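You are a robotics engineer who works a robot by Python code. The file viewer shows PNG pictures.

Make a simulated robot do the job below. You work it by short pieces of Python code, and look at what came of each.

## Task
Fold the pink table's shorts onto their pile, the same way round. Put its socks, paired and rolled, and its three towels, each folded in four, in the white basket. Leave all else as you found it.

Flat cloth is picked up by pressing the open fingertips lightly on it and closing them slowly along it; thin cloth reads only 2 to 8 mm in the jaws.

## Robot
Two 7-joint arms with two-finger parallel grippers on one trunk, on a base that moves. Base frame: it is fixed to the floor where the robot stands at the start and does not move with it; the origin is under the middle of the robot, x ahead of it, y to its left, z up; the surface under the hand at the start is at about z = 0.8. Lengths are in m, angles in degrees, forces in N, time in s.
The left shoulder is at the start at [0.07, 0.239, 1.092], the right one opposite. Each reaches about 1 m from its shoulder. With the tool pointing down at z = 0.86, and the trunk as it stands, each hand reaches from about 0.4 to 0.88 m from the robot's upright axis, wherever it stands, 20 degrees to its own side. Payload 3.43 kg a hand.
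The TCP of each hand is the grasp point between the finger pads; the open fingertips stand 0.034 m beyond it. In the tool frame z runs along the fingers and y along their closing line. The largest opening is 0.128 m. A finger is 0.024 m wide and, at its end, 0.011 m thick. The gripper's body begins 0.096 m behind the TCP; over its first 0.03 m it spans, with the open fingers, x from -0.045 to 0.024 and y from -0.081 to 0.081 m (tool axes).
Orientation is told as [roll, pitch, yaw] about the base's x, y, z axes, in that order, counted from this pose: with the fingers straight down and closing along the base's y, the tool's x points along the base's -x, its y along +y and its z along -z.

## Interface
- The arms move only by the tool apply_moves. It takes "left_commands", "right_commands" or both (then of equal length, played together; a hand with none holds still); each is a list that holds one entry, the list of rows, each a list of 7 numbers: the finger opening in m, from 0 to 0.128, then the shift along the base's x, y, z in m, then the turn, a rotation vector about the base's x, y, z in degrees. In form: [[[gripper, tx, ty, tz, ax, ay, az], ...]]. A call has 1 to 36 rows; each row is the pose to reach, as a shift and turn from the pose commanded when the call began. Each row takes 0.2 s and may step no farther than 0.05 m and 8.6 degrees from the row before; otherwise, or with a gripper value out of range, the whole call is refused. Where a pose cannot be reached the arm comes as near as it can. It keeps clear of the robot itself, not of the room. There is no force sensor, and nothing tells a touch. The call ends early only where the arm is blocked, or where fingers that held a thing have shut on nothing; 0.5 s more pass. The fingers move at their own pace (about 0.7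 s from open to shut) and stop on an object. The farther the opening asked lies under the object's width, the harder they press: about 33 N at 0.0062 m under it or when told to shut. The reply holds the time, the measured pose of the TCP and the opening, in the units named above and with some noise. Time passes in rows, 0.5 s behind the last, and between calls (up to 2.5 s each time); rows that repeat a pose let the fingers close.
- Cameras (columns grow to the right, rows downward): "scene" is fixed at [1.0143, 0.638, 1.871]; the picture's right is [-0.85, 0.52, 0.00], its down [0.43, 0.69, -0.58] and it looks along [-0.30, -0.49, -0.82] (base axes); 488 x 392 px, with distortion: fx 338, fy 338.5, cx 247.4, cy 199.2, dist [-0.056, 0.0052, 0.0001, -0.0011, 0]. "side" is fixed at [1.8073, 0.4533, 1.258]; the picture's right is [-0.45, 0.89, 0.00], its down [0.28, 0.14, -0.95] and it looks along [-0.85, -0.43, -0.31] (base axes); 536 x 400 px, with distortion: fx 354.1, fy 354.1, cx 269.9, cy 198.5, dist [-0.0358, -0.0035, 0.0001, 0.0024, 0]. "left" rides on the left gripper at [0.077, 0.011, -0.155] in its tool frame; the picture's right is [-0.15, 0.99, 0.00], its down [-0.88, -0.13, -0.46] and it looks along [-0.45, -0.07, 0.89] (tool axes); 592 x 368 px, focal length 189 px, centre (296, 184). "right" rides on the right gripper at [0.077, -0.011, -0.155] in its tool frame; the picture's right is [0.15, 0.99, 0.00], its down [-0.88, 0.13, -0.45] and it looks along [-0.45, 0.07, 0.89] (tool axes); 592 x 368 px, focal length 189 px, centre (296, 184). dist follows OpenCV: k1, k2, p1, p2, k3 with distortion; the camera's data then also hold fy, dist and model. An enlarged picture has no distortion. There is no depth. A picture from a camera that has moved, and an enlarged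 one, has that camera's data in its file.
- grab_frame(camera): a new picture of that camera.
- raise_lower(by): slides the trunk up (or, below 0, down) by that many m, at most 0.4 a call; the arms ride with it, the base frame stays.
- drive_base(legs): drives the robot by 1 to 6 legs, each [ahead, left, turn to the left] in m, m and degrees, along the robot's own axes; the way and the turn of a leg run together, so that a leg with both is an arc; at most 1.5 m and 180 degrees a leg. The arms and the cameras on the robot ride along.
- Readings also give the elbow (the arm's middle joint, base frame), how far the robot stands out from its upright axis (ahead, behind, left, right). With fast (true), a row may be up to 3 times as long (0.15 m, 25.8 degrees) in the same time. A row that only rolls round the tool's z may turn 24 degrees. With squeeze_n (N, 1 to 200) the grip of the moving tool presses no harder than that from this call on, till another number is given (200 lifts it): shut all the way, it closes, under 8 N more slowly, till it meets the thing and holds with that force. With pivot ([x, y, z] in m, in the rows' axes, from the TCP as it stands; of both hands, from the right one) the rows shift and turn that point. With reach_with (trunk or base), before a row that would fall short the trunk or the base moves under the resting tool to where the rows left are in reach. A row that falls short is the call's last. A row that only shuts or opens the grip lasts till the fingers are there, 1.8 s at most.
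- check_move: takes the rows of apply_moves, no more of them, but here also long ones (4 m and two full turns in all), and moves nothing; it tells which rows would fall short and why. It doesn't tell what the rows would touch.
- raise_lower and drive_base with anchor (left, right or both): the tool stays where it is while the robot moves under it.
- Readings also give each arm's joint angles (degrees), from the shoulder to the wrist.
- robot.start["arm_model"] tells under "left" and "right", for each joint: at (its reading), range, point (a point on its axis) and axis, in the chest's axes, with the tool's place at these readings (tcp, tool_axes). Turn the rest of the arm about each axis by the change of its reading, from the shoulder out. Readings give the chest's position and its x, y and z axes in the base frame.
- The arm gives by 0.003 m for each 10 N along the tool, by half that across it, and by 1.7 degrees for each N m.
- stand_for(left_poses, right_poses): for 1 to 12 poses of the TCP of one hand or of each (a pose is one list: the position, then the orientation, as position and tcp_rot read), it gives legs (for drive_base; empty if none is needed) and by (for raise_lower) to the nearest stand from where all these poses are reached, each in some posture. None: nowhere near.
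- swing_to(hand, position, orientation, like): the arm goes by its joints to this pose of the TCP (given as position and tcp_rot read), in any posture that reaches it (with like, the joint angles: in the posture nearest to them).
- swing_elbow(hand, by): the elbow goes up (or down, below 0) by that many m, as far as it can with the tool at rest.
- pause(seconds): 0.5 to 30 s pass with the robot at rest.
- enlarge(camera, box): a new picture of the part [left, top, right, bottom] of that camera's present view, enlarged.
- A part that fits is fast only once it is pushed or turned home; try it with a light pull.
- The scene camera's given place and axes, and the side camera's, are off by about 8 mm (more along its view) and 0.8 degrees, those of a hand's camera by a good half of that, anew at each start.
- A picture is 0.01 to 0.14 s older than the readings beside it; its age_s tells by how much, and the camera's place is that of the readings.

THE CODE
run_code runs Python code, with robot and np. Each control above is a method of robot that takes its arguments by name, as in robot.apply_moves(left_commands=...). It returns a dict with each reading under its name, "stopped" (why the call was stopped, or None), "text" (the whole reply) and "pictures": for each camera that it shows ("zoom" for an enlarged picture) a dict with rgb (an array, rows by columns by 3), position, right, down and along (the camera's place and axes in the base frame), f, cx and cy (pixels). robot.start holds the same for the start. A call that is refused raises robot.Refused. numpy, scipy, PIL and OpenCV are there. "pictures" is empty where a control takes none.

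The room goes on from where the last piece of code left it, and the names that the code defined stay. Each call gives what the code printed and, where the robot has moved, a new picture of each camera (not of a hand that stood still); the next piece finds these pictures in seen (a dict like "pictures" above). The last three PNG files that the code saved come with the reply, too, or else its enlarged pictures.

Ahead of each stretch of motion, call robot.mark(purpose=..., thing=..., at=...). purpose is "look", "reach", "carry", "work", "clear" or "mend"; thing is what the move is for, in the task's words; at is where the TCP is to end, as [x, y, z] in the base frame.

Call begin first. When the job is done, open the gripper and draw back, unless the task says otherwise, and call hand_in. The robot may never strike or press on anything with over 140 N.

Request:
begin()

```text
The code runs in /workdir/runs/start0.
t: 0.0
left_position: [0.5852, 0.1424, 0.9428]
left_tcp_rot: [0.0, 0.0, 0.0]
left_gripper_width: 0.128
left_joint angles: [97.4, 33.5, -86.4, 104.1, -82.3, 95.9, -108.8]
left_elbow: [0.442, 0.449, 1.142]
right_position: [0.5854, -0.3325, 0.9418]
right_tcp_rot: [0.0, 0.0, 0.1]
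right_gripper_width: 0.128
right_joint angles: [99.4, 54.3, -89.4, 104.2, -82.8, 96.6, -129.7]
right_elbow: [0.343, -0.568, 1.138]
trunk travel left (down, up): [-0.572, 0.368]
robot x, y, heading: [0.0027, -0.002, -0.0]
stands out: [0.64, 0.3, 0.52, 0.64]
chest position: [0.0047, -0.0007, 1.0919]
chest axes: [[1.0, -0.0001, -0.0043], [0.0001, 1.0, 0.0007], [0.0043, -0.0007, 1.0]]
at 0 s; pictures: scene, right, left, side
```

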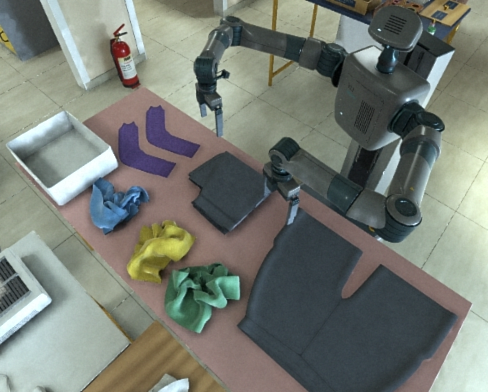

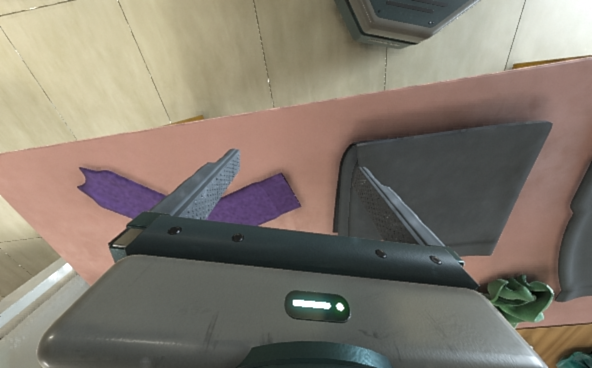

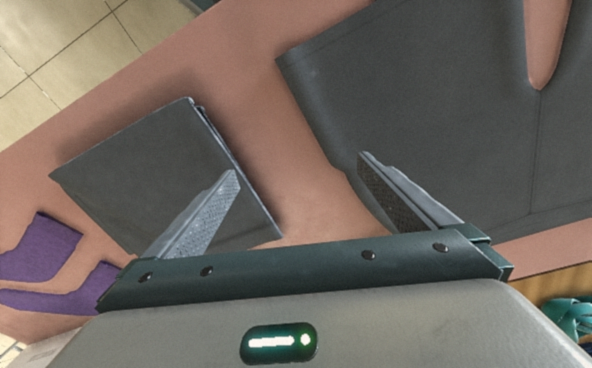

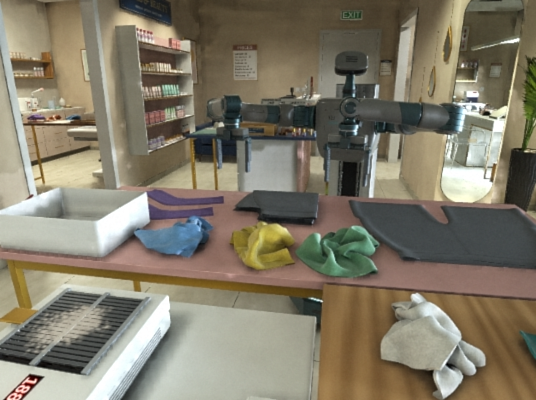

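```python
import numpy as np, cv2
from PIL import Image
s=robot.start
for k,v in s.items():
    if k not in('pictures','arm_model','text'): print(k,v)
for c,p in s['pictures'].items():
    print(c,{k:(v if k!='rgb' else v.shape) for k,v in p.items()})
print(s['arm_model'])
a=robot.enlarge(camera='scene',box=[170,130,300,250])
b=robot.enlarge(camera='scene',box=[220,190,488,392])
c=robot.enlarge(camera='scene',box=[0,80,220,260])
print({k:(v if k!='rgb' else v.shape) for k,v in a['pictures']['zoom'].items()})
```

```text
stopped None
t 0.0
left_position [0.5852, 0.1424, 0.9428]
left_tcp_rot [0.0, 0.0, 0.0]
left_gripper_width 0.128
left_joint angles [97.4, 33.5, -86.4, 104.1, -82.3, 95.9, -108.8]
left_elbow [0.442, 0.449, 1.142]
right_position [0.5854, -0.3325, 0.9418]
right_tcp_rot [0.0, 0.0, 0.1]
right_gripper_width 0.128
right_joint angles [99.4, 54.3, -89.4, 104.2, -82.8, 96.6, -129.7]
right_elbow [0.343, -0.568, 1.138]
trunk travel left (down, up) [-0.572, 0.368]
robot x, y, heading [0.0027, -0.002, -0.0]
stands out [0.64, 0.3, 0.52, 0.64]
chest position [0.0047, -0.0007, 1.0919]
chest axes [[1.0, -0.0001, -0.0043], [0.0001, 1.0, 0.0007], [0.0043, -0.0007, 1.0]]
scene {'position': array([1.0143, 0.638 , 1.871 ]), 'right': array([-0.8527,  0.5225,  0.    ]), 'down': array([ 0.4259,  0.695 , -0.5794]), 'along': array([-0.3027, -0.494 , -0.8151]), 'f': 338.0, 'cx': 247.4, 'cy': 199.2, 'fy': 338.5, 'dist': array([-0.056 ,  0.0052,  0.0001, -0.0011,  0.    ]), 'model': 'radial', 'age_s': 0.03, 'rgb': (392, 488, 3)}
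right {'position': array([ 0.508 , -0.344 ,  1.0973]), 'right': array([-0.1484,  0.9889, -0.0015]), 'down': array([0.8813, 0.1329, 0.4536]), 'along': array([ 0.4488,  0.066 , -0.8912]), 'f': 188.6, 'cx': 296.0, 'cy': 184.0, 'age_s': 0.033, 'rgb': (368, 592, 3)}
left {'position': array([0.5076, 0.1532, 1.0986]), 'right': array([ 1.451e-01,  9.894e-01, -4.000e-04]), 'down': array([ 0.8816, -0.1291,  0.454 ]), 'along': array([ 0.4491, -0.0662, -0.8911]), 'f': 188.6, 'cx': 296.0, 'cy': 184.0, 'age_s': 0.038, 'rgb': (368, 592, 3)}
side {'position': array([1.8073, 0.4533, 1.258 ]), 'right': array([-0.4484,  0.8938,  0.    ]), 'down': array([ 0.2767,  0.1388, -0.9509]), 'along': array([-0.8499, -0.4264, -0.3096]), 'f': 354.1, 'cx': 269.9, 'cy': 198.5, 'fy': 354.1, 'dist': array([-0.0358, -0.0035,  0.0001,  0.0024,  0.    ]), 'model': 'radial', 'age_s': 0.037, 'rgb': (400, 536, 3)}
{'left': {'at': [97.36, 33.54, -86.39, 104.1, -82.34, 95.86, -108.83], 'range': [[-66.0, 170.0], [-23.0, 147.0], [-147.0, 147.0], [2.0, 144.0], [-164.0, 164.0], [-115.0, 115.0], [-172.0, 172.0]], 'point': [[0.0653, 0.164, 0.0005], [0.0653, 0.2402, 0.0005], [0.1715, 0.3112, 0.0146], [0.4368, 0.4498, 0.052], [0.5018, 0.3592, 0.0679], [0.5752, 0.1438, 0.092], [0.5756, 0.1438, 0.037]], 'axis': [[0.0, -1.0, 0.0007], [-0.1324, 0.0007, 0.9912], [-0.8262, -0.5526, -0.11], [0.1666, -0.0532, -0.9846], [-0.3207, 0.9413, -0.1051], [0.9463, 0.3233, 0.0074], [-0.008, 0.0005, 1.0]], 'slides': [False, False, False, False, False, False, False], 'tcp': [0.5771, 0.1437, -0.144], 'tool_axes': [[-1.0, -0.0006, -0.008], [-0.0006, 1.0, -0.0005], [0.008, -0.0005, -1.0]]}, 'right': {'at': [99.4, 54.27, -89.37, 104.23, -82.82, 96.57, -129.68], 'range': [[-66.0, 170.0], [-23.0, 147.0], [-147.0, 147.0], [2.0, 144.0], [-164.0, 164.0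], [-115.0, 115.0], [-172.0, 172.0]], 'point': [[0.0653, -0.1626, 0.0008], [0.0653, -0.2387, 0.0008], [0.1393, -0.343, 0.0134], [0.338, -0.5674, 0.0477], [0.4307, -0.5059, 0.0647], [0.5755, -0.3307, 0.0917], [0.5759, -0.3308, 0.0367]], 'axis': [[0.0, -1.0, 0.0007], [0.1675, -0.0007, -0.9859], [0.5756, -0.8118, 0.0984], [-0.1763, -0.0058, 0.9843], [0.6324, 0.7656, 0.1178], [-0.7704, 0.6375, -0.0072], [0.0077, -0.002, -1.0]], 'slides': [False, False, False, False, False, False, False], 'tcp': [0.5773, -0.3311, -0.1443], 'tool_axes': [[-1.0, -0.0013, -0.0077], [-0.0012, 1.0, -0.002], [0.0077, -0.002, -1.0]]}}
{'position': array([1.0143, 0.638 , 1.871 ]), 'right': array([-0.8527,  0.5225,  0.    ]), 'down': array([ 0.4259,  0.695 , -0.5794]), 'along': array([-0.3027, -0.494 , -0.8151]), 'f': 1099.8, 'cx': 284.4, 'cy': 225.9, 'age_s': 0.03, 'rgb': (392, 488, 3)}
at 0 s; pictures: 002_zoom.png, 003_zoom.png, 004_zoom.png
```

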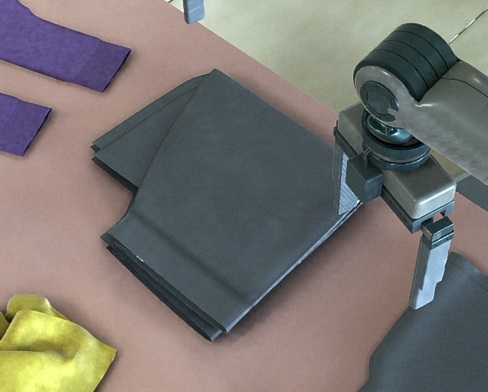

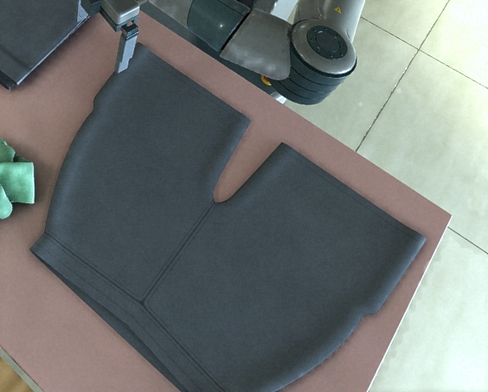

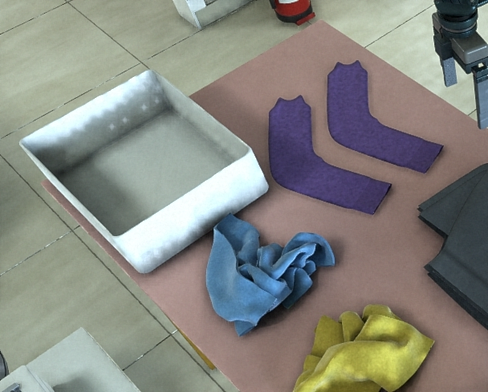

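```python
import os
def proj(p,P):
    P=np.asarray(P,float); d=P-p['position']
    z=d@p['along']; x=d@p['right']/z; y=d@p['down']/z
    if 'dist' in p:
        k1,k2,p1,p2,k3=p['dist']; r2=x*x+y*y; ra=1+k1*r2+k2*r2**2+k3*r2**3
        x,y=x*ra+2*p1*x*y+p2*(r2+2*x*x), y*ra+p1*(r2+2*y*y)+2*p2*x*y
    return np.stack([p['f']*x+p['cx'],p.get('fy',p['f'])*y+p['cy']],-1)
def ray(p,u,v):
    x=(u-p['cx'])/p['f']; y=(v-p['cy'])/p.get('fy',p['f'])
    if 'dist' in p:
        k1,k2,p1,p2,k3=p['dist']; x0,y0=x,y
        for i in range(20):
            r2=x*x+y*y; ra=1+k1*r2+k2*r2**2+k3*r2**3
            x,y=(x0-(2*p1*x*y+p2*(r2+2*x*x)))/ra,(y0-(p1*(r2+2*y*y)+2*p2*x*y))/ra
    d=p['along']+x*p['right']+y*p['down']; return d/np.linalg.norm(d)
def hit(p,u,v,z=0.8):
    d=ray(p,u,v); t=(z-p['position'][2])/d[2]; return p['position']+t*d
def tri(obs):
    A=np.zeros((3,3));b=np.zeros(3)
    for p,u,v in obs:
        d=ray(p,u,v);M=np.eye(3)-np.outer(d,d);A+=M;b+=M@p['position']
    X=np.linalg.solve(A,b)
    return X,[float(np.linalg.norm(proj(p,X)-[u,v])) for p,u,v in obs]
def ortho(p,xr,yr,z=0.8,res=0.002,grid=0.1,name=None,raw=False):
    # image: up = +x, left = +y  (as robot sees)
    xs=np.arange(xr[1],xr[0],-res); ys=np.arange(yr[1],yr[0],-res)
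    X,Y=np.meshgrid(xs,ys,indexing='ij')
    P=np.stack([X,Y,np.full_like(X,z)],-1)
    uv=proj(p,P).astype(np.float32)
    back=((P-p['position'])@p['along'])<=0.01
    uv[back]=-10
    im=cv2.remap(np.ascontiguousarray(p['rgb']),uv[...,0],uv[...,1],cv2.INTER_CUBIC)
    if raw: return im
    im=gridit(im,xr,yr,res,grid)
    if name: Image.fromarray(im).save(name)
    return im
def gridit(im,xr,yr,res,grid):
    im=im.copy(); ov=im.copy()
    for x in np.arange(np.ceil(xr[0]/grid)*grid,xr[1],grid):
        r=int(round((xr[1]-x)/res)); cv2.line(ov,(0,r),(im.shape[1],r),(255,255,255),1)
    for y in np.arange(np.ceil(yr[0]/grid)*grid,yr[1],grid):
        c=int(round((yr[1]-y)/res)); cv2.line(ov,(c,0),(c,im.shape[0]),(255,255,255),1)
    im=cv2.addWeighted(im,0.75,ov,0.25,0)
    for x in np.arange(np.ceil(xr[0]/grid)*grid,xr[1],grid):
        r=int(round((xr[1]-x)/res)); cv2.putText(im,'%.2f'%x,(2,r-2),0,0.4,(255,255,0),1)
    for y in np.arange(np.ceil(yr[0]/grid)*grid,yr[1],grid):
        c=int(round((yr[1]-y)/res)); cv2.putText(im,'%.2f'%y,(c+2,12),0,0.4,(255,255,0),1)
    return im
S0=s['pictures']
ortho(S0['scene'],(0.2,1.3),(-1.0,1.0),res=0.0015,name='o1.png')
ortho(S0['left'],(0.2,1.0),(-0.6,0.8),res=0.0015,name='o2.png')
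ortho(S0['right'],(0.2,1.0),(-1.0,0.4),res=0.0015,name='o3.png')
```

```text
at 0 s; pictures: o1.png, o2.png, o3.png
```

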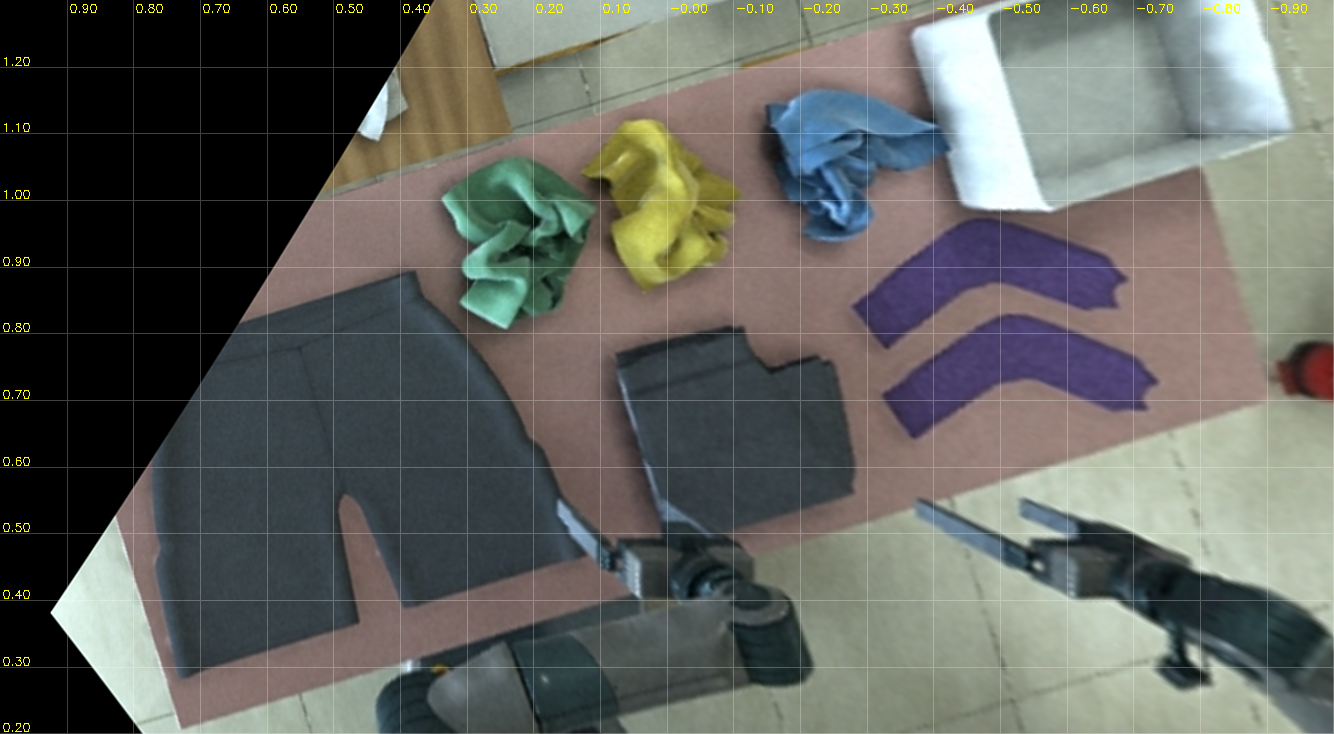

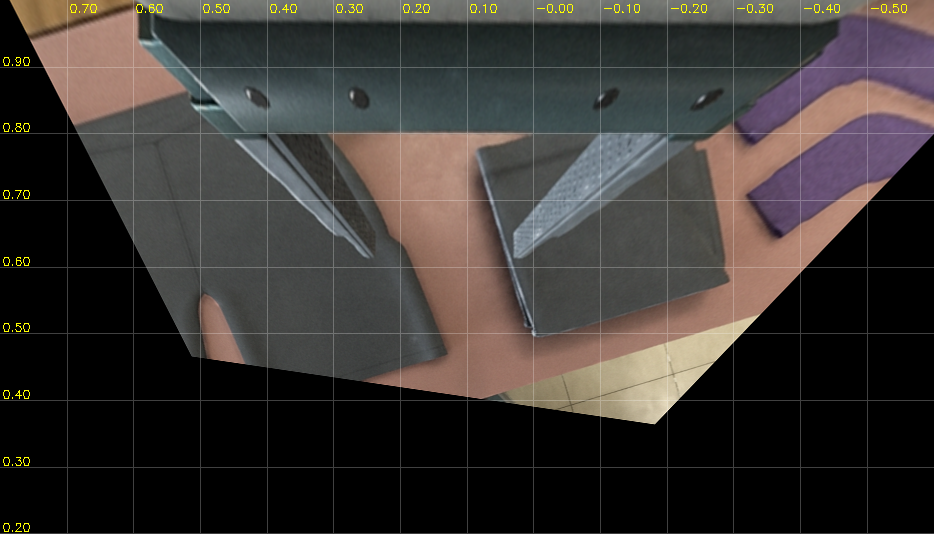

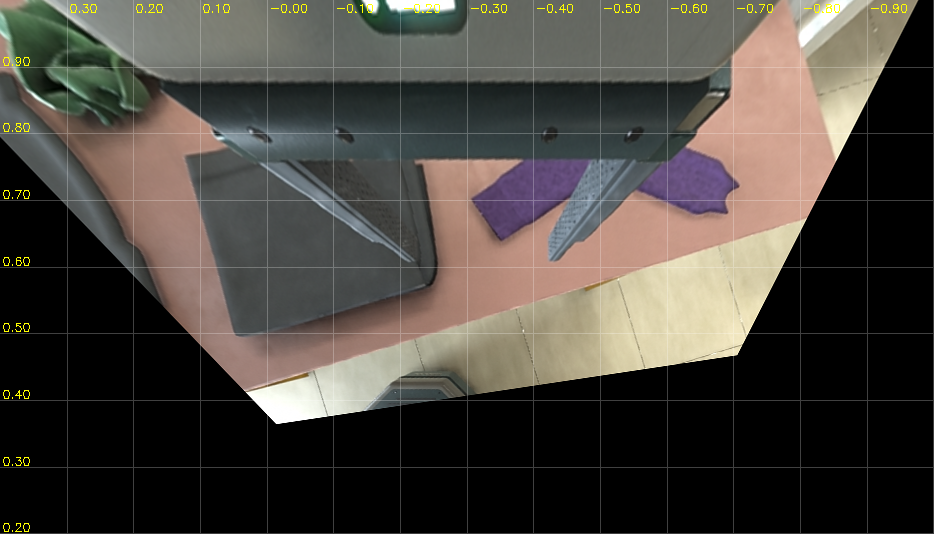

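```python
TH=np.radians(16.7)
EA=np.array([np.cos(TH),np.sin(TH),0]); EB=np.array([-np.sin(TH),np.cos(TH),0]); EZ=np.array([0,0,1.])
def W(a,b,z=0.8): return a*EA+b*EB+z*EZ
def T(P): P=np.asarray(P); return np.array([P@EA,P@EB,P[2]])
def gridP(ar,br,z,res):
    xs=np.arange(ar[1],ar[0],-res); ys=np.arange(br[1],br[0],-res)
    X,Y=np.meshgrid(xs,ys,indexing='ij')
    return X[...,None]*EA+Y[...,None]*EB+z*EZ
def tortho(p,ar,br,z=0.8,res=0.001,grid=0.05,name=None,raw=False):
    P=gridP(ar,br,z,res); uv=proj(p,P).astype(np.float32)
    uv[((P-p['position'])@p['along'])<=0.01]=-10
    im=cv2.remap(np.ascontiguousarray(p['rgb']),uv[...,0],uv[...,1],cv2.INTER_CUBIC)
    if raw: return im
    im=gridit(im,ar,br,res,grid)
    if name: Image.fromarray(im).save(name)
    return im
def mosaic(cam,ar,br,z=0.8,res=0.001,grid=0.05,name=None,tile=0.3,raw=False):
    p=S0[cam] if cam in('scene','side') else robot.grab_frame(camera=cam)['pictures'][cam]
    H,Wd=p['rgb'].shape[:2]
    P=gridP(ar,br,z,res); out=np.zeros(P.shape[:2]+(3,),np.uint8)
    na=int(np.ceil((ar[1]-ar[0])/tile)); nb=int(np.ceil((br[1]-br[0])/tile))
    ia=np.linspace(0,P.shape[0],na+1).astype(int); ib=np.linspace(0,P.shape[1],nb+1).astype(int)
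    for i in range(na):
        for j in range(nb):
            Q=P[ia[i]:ia[i+1],ib[j]:ib[j+1]]
            uv=proj(p,Q).reshape(-1,2)
            l,t=np.maximum(uv.min(0)-2,0); r,b=np.minimum(uv.max(0)+2,[Wd,H])
            if r-l<8 or b-t<8: continue
            zp=robot.enlarge(camera=cam,box=[int(l),int(t),int(r),int(b)])['pictures']['zoom']
            uv=proj(zp,Q).astype(np.float32)
            out[ia[i]:ia[i+1],ib[j]:ib[j+1]]=cv2.remap(np.ascontiguousarray(zp['rgb']),uv[...,0],uv[...,1],cv2.INTER_LINEAR)
    if raw: return out
    im=gridit(out,ar,br,res,grid)
    if name: Image.fromarray(im).save(name)
    return im
def gam(im,g=0.6): return (255*(im/255.)**g).astype(np.uint8)
M0=mosaic('scene',(0.35,1.25),(-1.25,0.75),res=0.0014,grid=0.1,name='m0.png',tile=0.45)
im=mosaic('scene',(0.4,0.85),(-0.5,-0.05),z=0.82,res=0.0005,grid=0.05,tile=0.23)
Image.fromarray(gam(im)).save('m1.png')
z=robot.enlarge(camera='side',box=[230,175,330,240])['pictures']['zoom']
Image.fromarray(gam(cv2.resize(z['rgb'],None,fx=2,fy=2))).save('m2.png')
```

```text
at 0 s; pictures: m0.png, m1.png, m2.png
```

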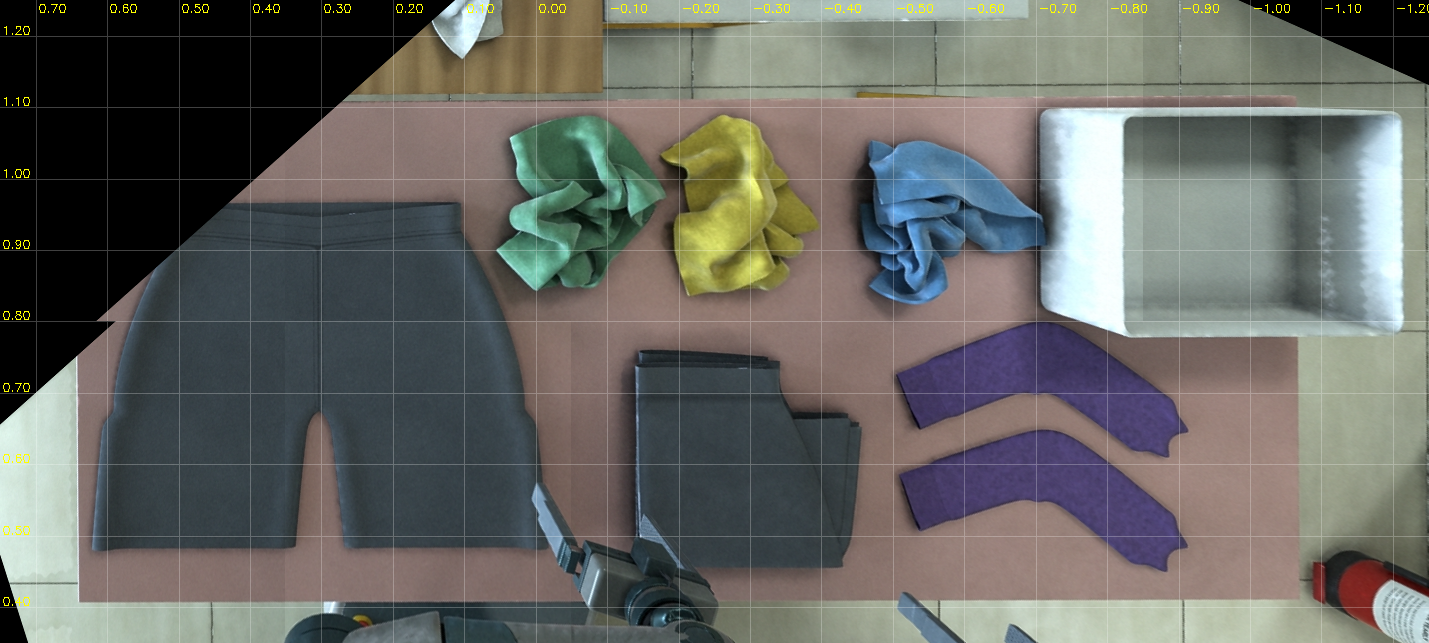

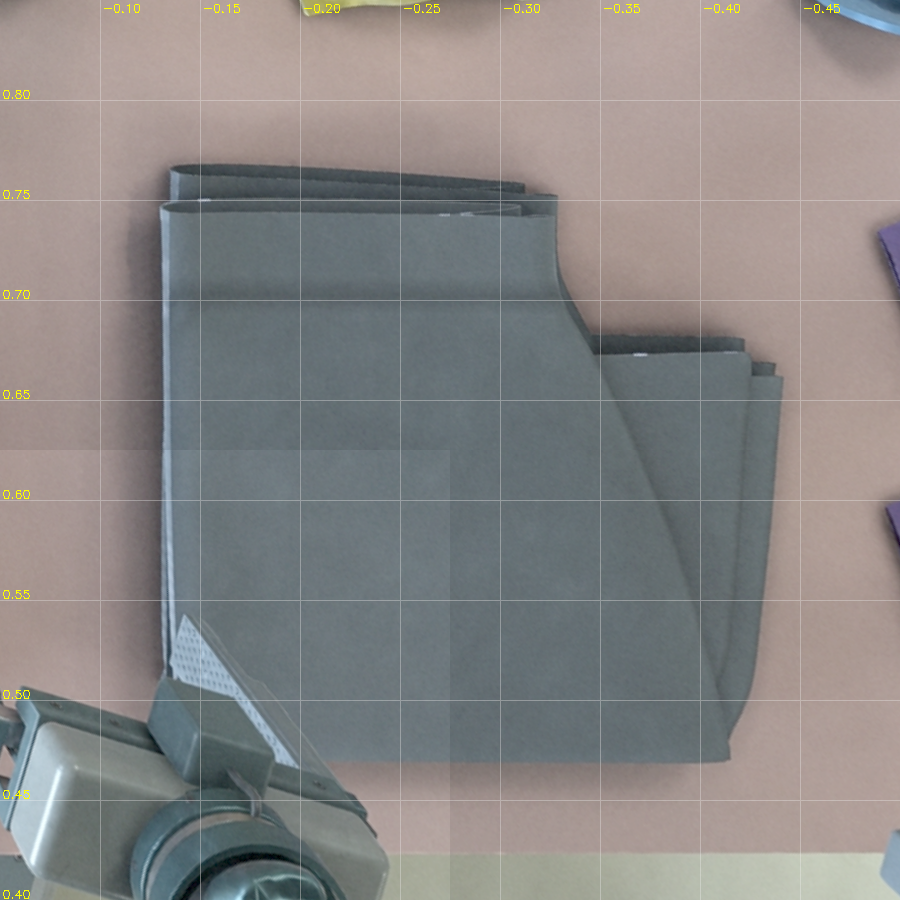

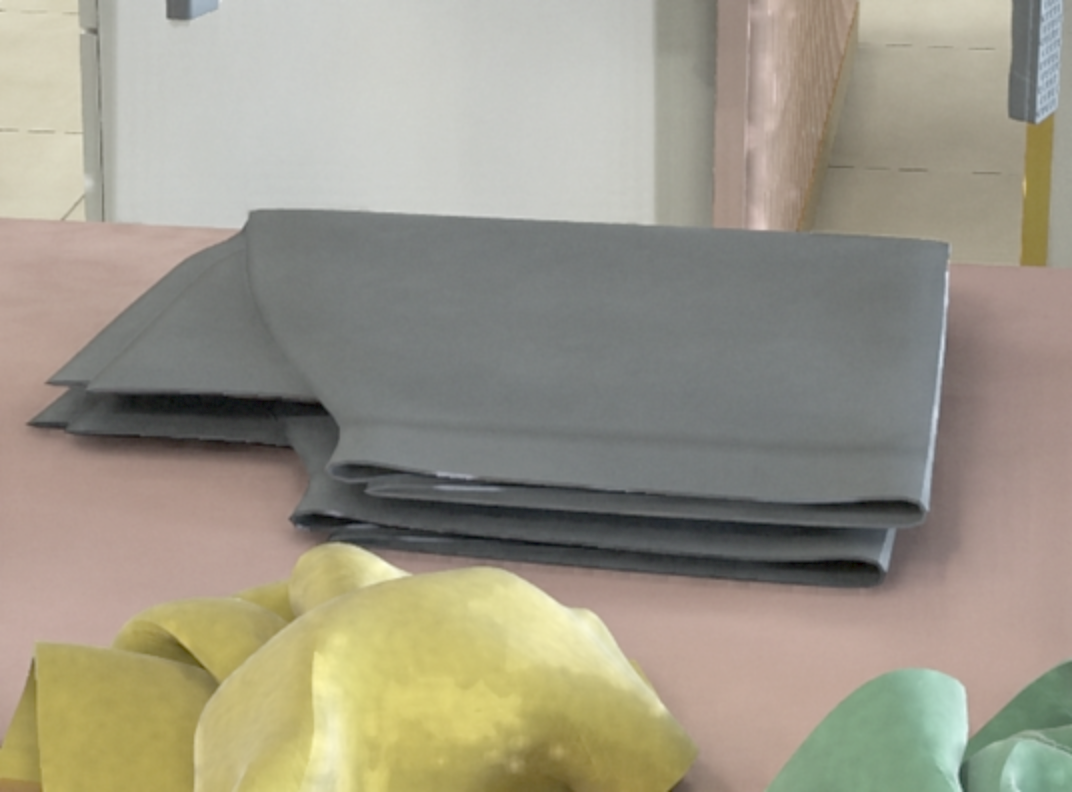

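```python
import time
def zoom(cam,box,name=None,sc=2,g=1.0):
    z=robot.enlarge(camera=cam,box=[int(v) for v in box])['pictures']['zoom']
    if name: Image.fromarray(gam(cv2.resize(z['rgb'],None,fx=sc,fy=sc,interpolation=cv2.INTER_CUBIC),g)).save(name)
    return z
zs1=zoom('side',[0,160,230,300],'z1.png')
zs2=zoom('side',[220,170,536,380],'z2.png',g=0.7)
zc1=zoom('scene',[0,95,135,215],'z3.png')
for zz in (0,0.1,0.2,0.3): print(zz,hit(S0['right'],400,46,zz),hit(S0['right'],352,40,zz),hit(S0['right'],478,0,zz))
```

```text
0 [0.2588644  0.11688069 0.        ] [ 0.27031748 -0.11517886  0.        ] [0.05252988 0.38795451 0.        ]
0.1 [0.28156882 0.07487935 0.1       ] [ 0.29197814 -0.13603197  0.1       ] [0.09403814 0.32124946 0.1       ]
0.2 [0.30427324 0.03287801 0.2       ] [ 0.31363881 -0.15688508  0.2       ] [0.1355464  0.25454441 0.2       ]
0.3 [ 0.32697766 -0.00912333  0.3       ] [ 0.33529948 -0.17773818  0.3       ] [0.17705465 0.18783936 0.3       ]
at 0 s; pictures: z1.png, z2.png, z3.png
```

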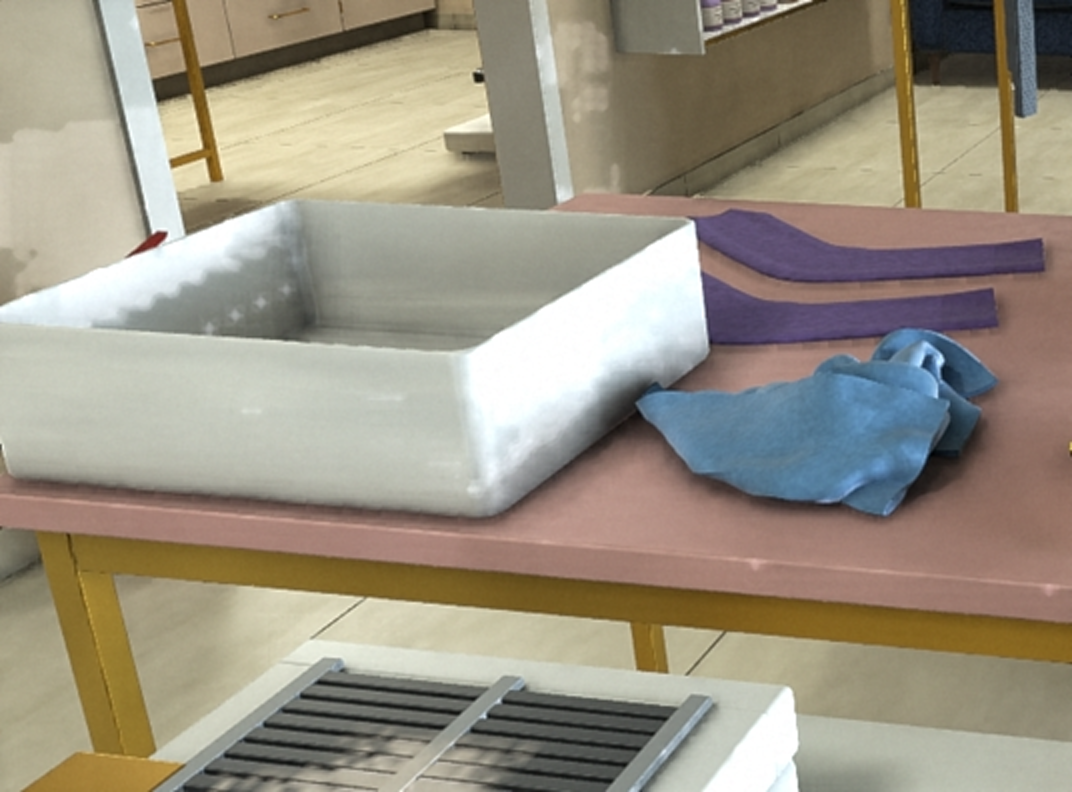

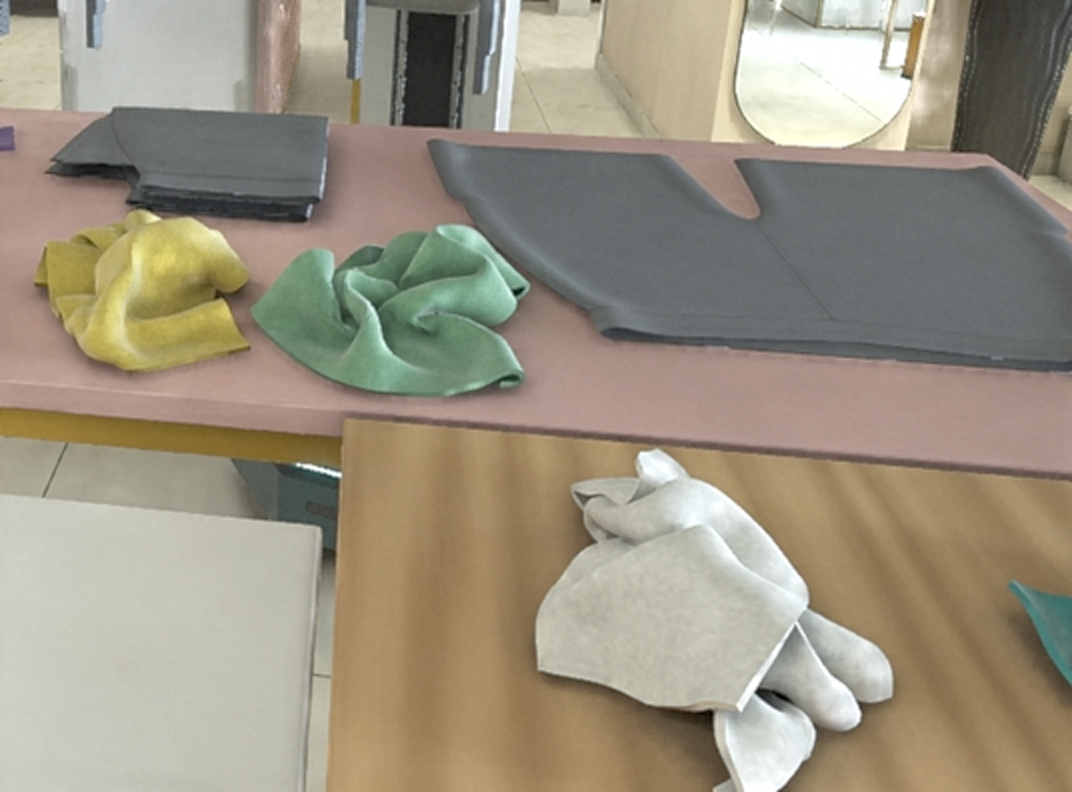

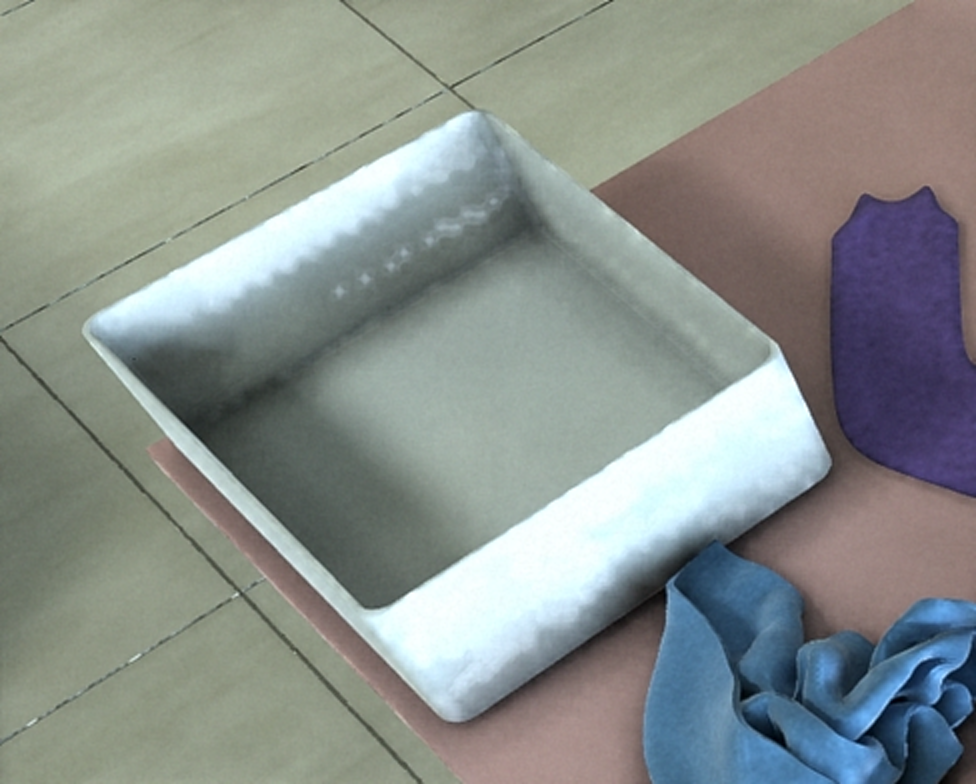

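```python
def h2(u,v,sc=2): return ((u+0.5)/sc-0.5,(v+0.5)/sc-0.5)
def tr(*o):
    X,e=tri(o); return np.round(T(X),4),np.round(e,1)
print('rim near-left',tr((zs1,*h2(694,218)),(zc1,*h2(776,343))))
print('rim far-left',tr((zs1,*h2(462,351)),(zc1,*h2(372,612))))
print('rim near-right',tr((zs1,*h2(293,200)),(zc1,*h2(480,110))))
print('rim far-right',T(hit(zc1,*h2(83,328),0.91)))
print('blue tip',tr((zs1,*h2(655,383)),(zc1,*h2(716,541))))
zl=zoom('left',[440,0,592,120],'z1.png',g=0.7)
zr=zoom('right',[220,140,340,230],'z2.png',g=0.7)
zc=zoom('scene',[105,95,215,185],'z3.png',g=0.7)
```

```text
rim near-left (array([ 0.8211, -0.6937,  0.9201]), array([4.8, 6.1]))
rim far-left (array([ 1.0922, -0.6913,  0.9187]), array([4.3, 4.7]))
rim near-right (array([ 0.8255, -1.0269,  0.9185]), array([4.7, 5.7]))
rim far-right [ 1.09833432 -1.04855669  0.91      ]
blue tip (array([ 0.9136, -0.6825,  0.825 ]), array([3.3, 3.8]))
at 0 s; pictures: z1.png, z2.png, z3.png
```

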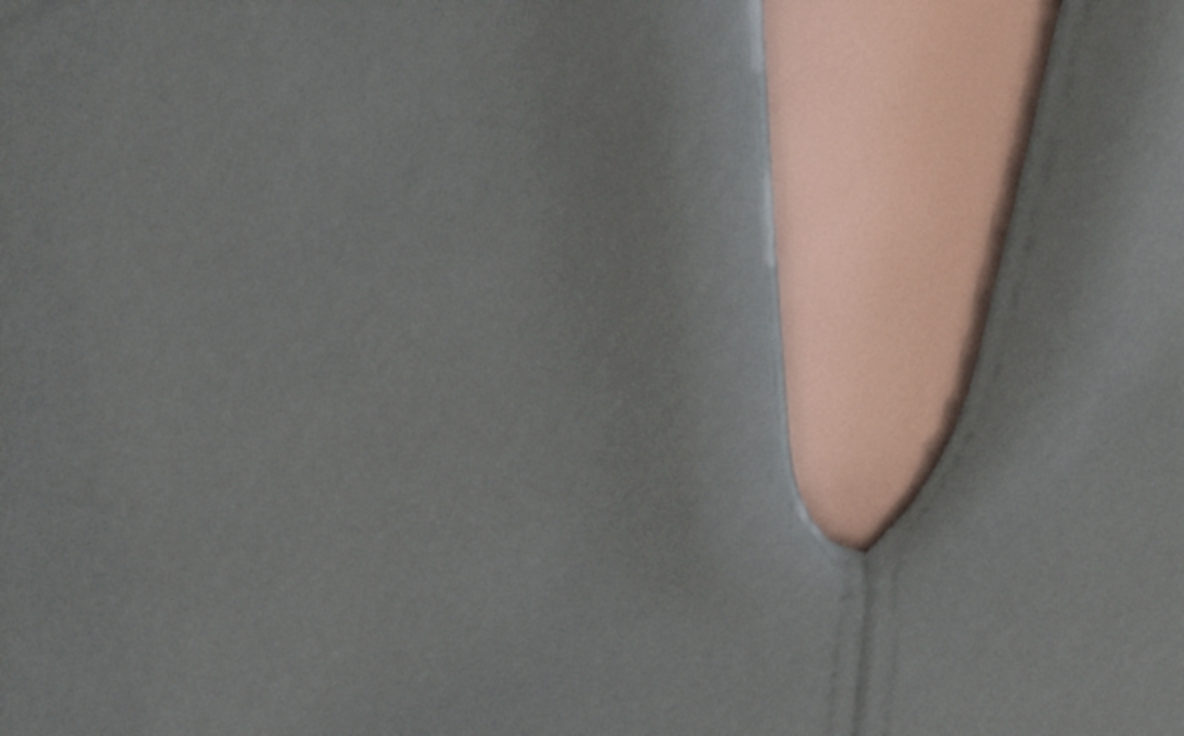

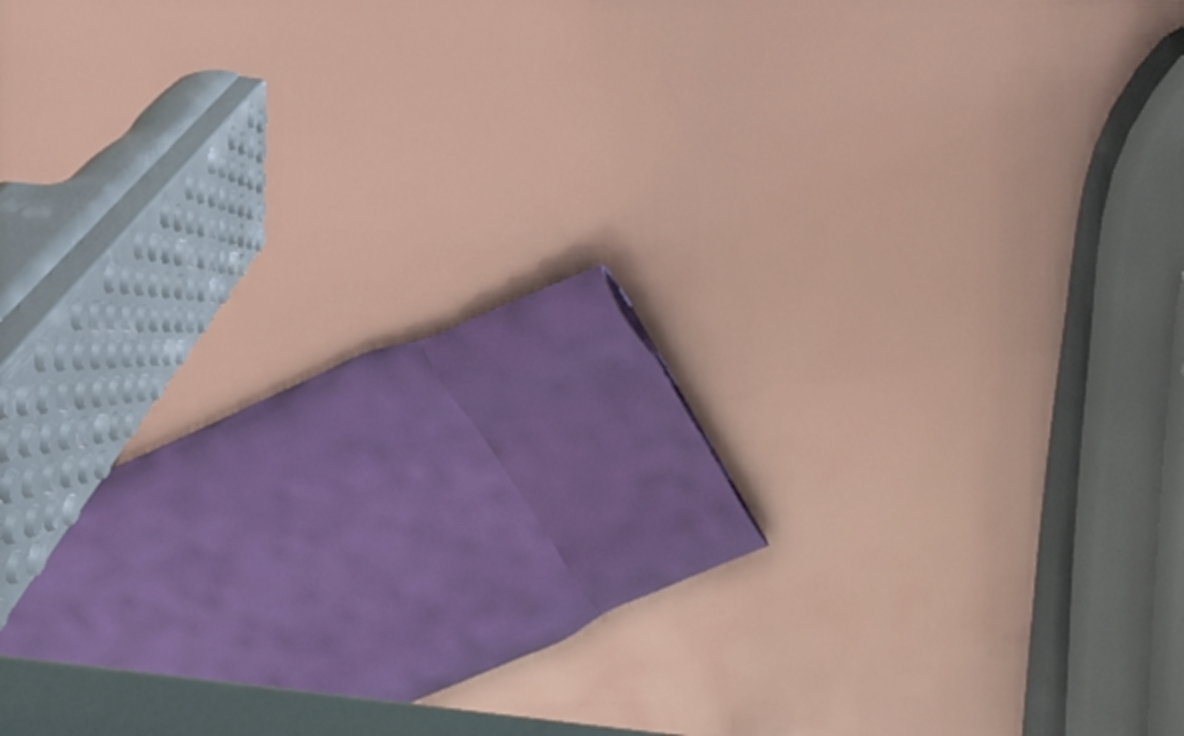

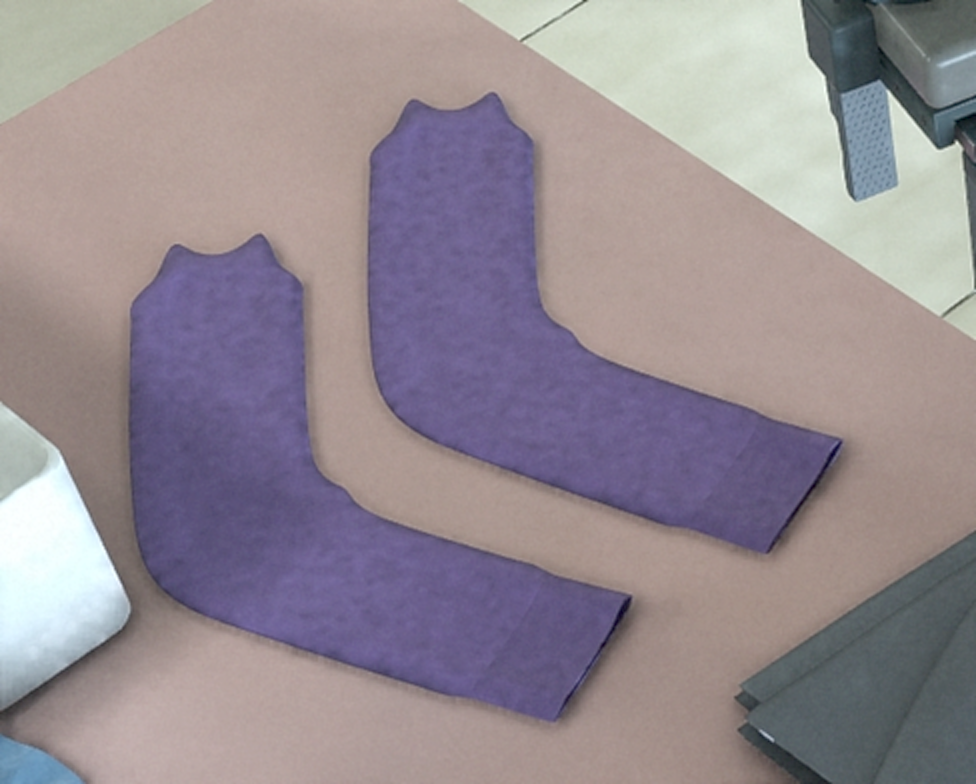

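```python
zcf=zoom('scene',[180,85,330,235],'z1.png',g=0.7)
zsf=zoom('side',[205,130,385,215],'z2.png',g=0.7)
zcs=zoom('scene',[230,200,480,392],'z3.png',g=0.7)
```

```text
at 0 s; pictures: z1.png, z2.png, z3.png
```

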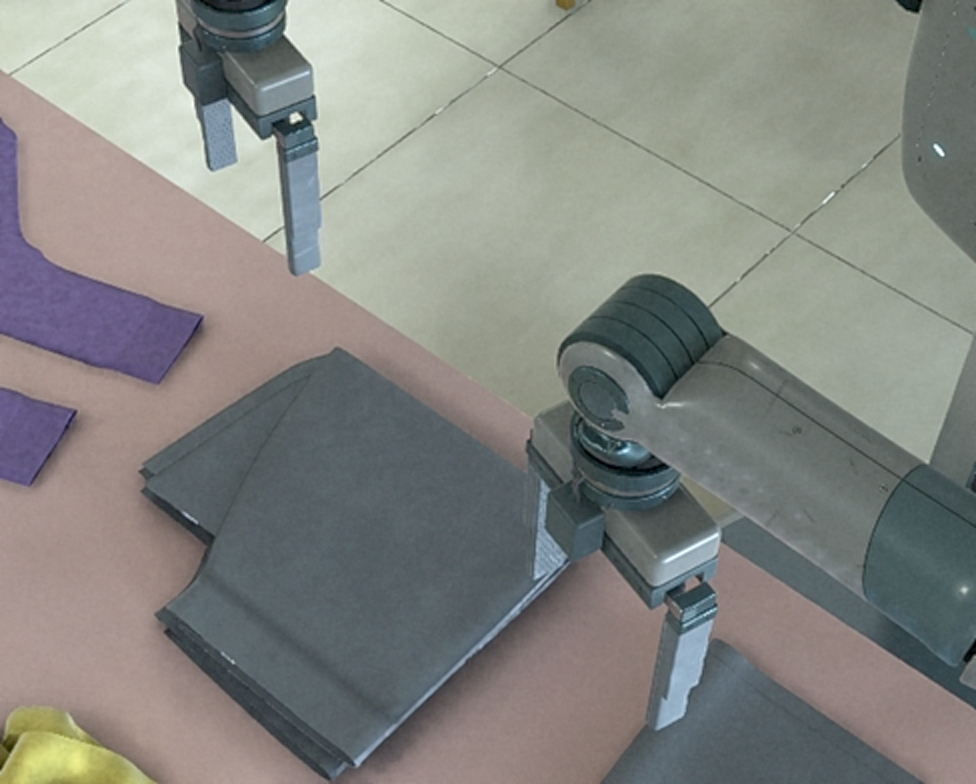

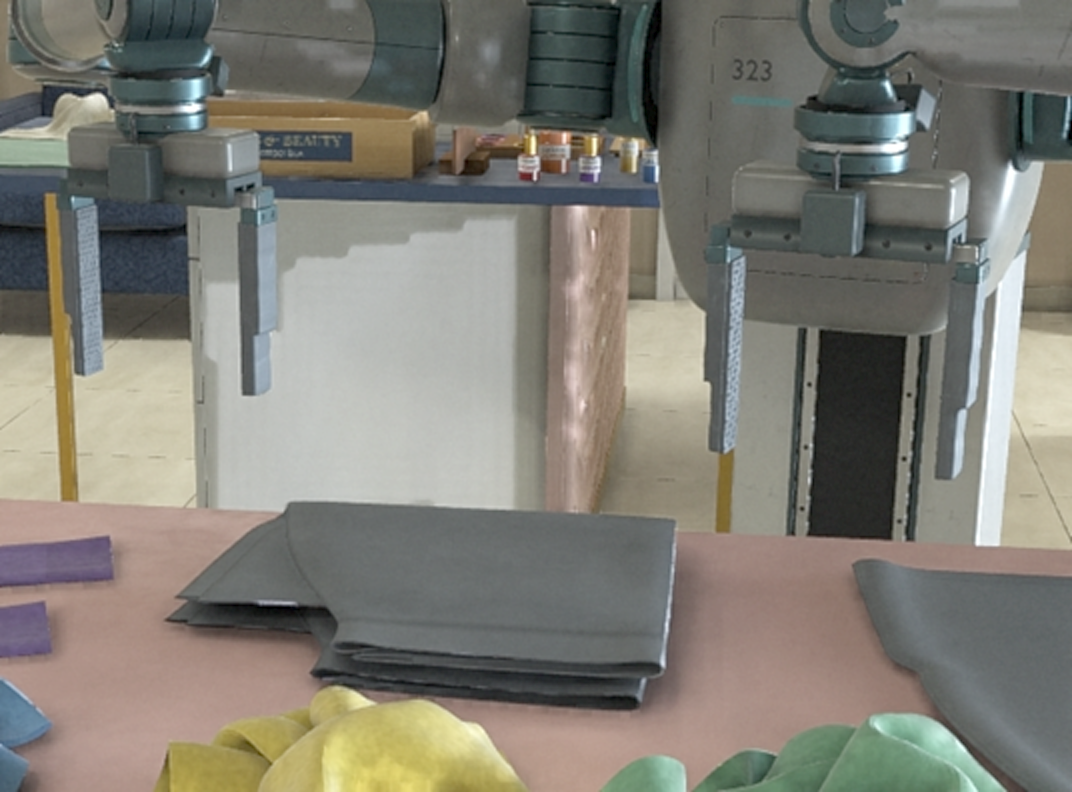

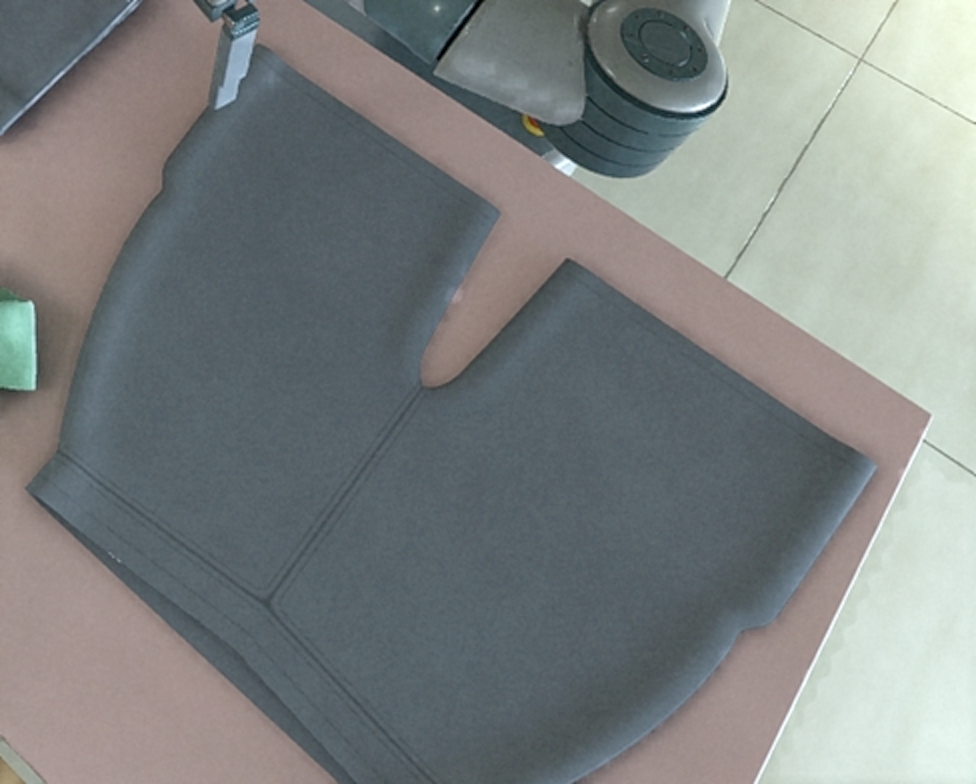

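```python
zl2=zoom('left',[0,30,400,290],'z1.png',g=0.7)
zr2=zoom('right',[60,120,400,260],'z2.png',g=0.7)
zr3=zoom('right',[330,50,592,310],'z3.png',g=0.7)
```

```text
at 0 s; pictures: z1.png, z2.png, z3.png
```

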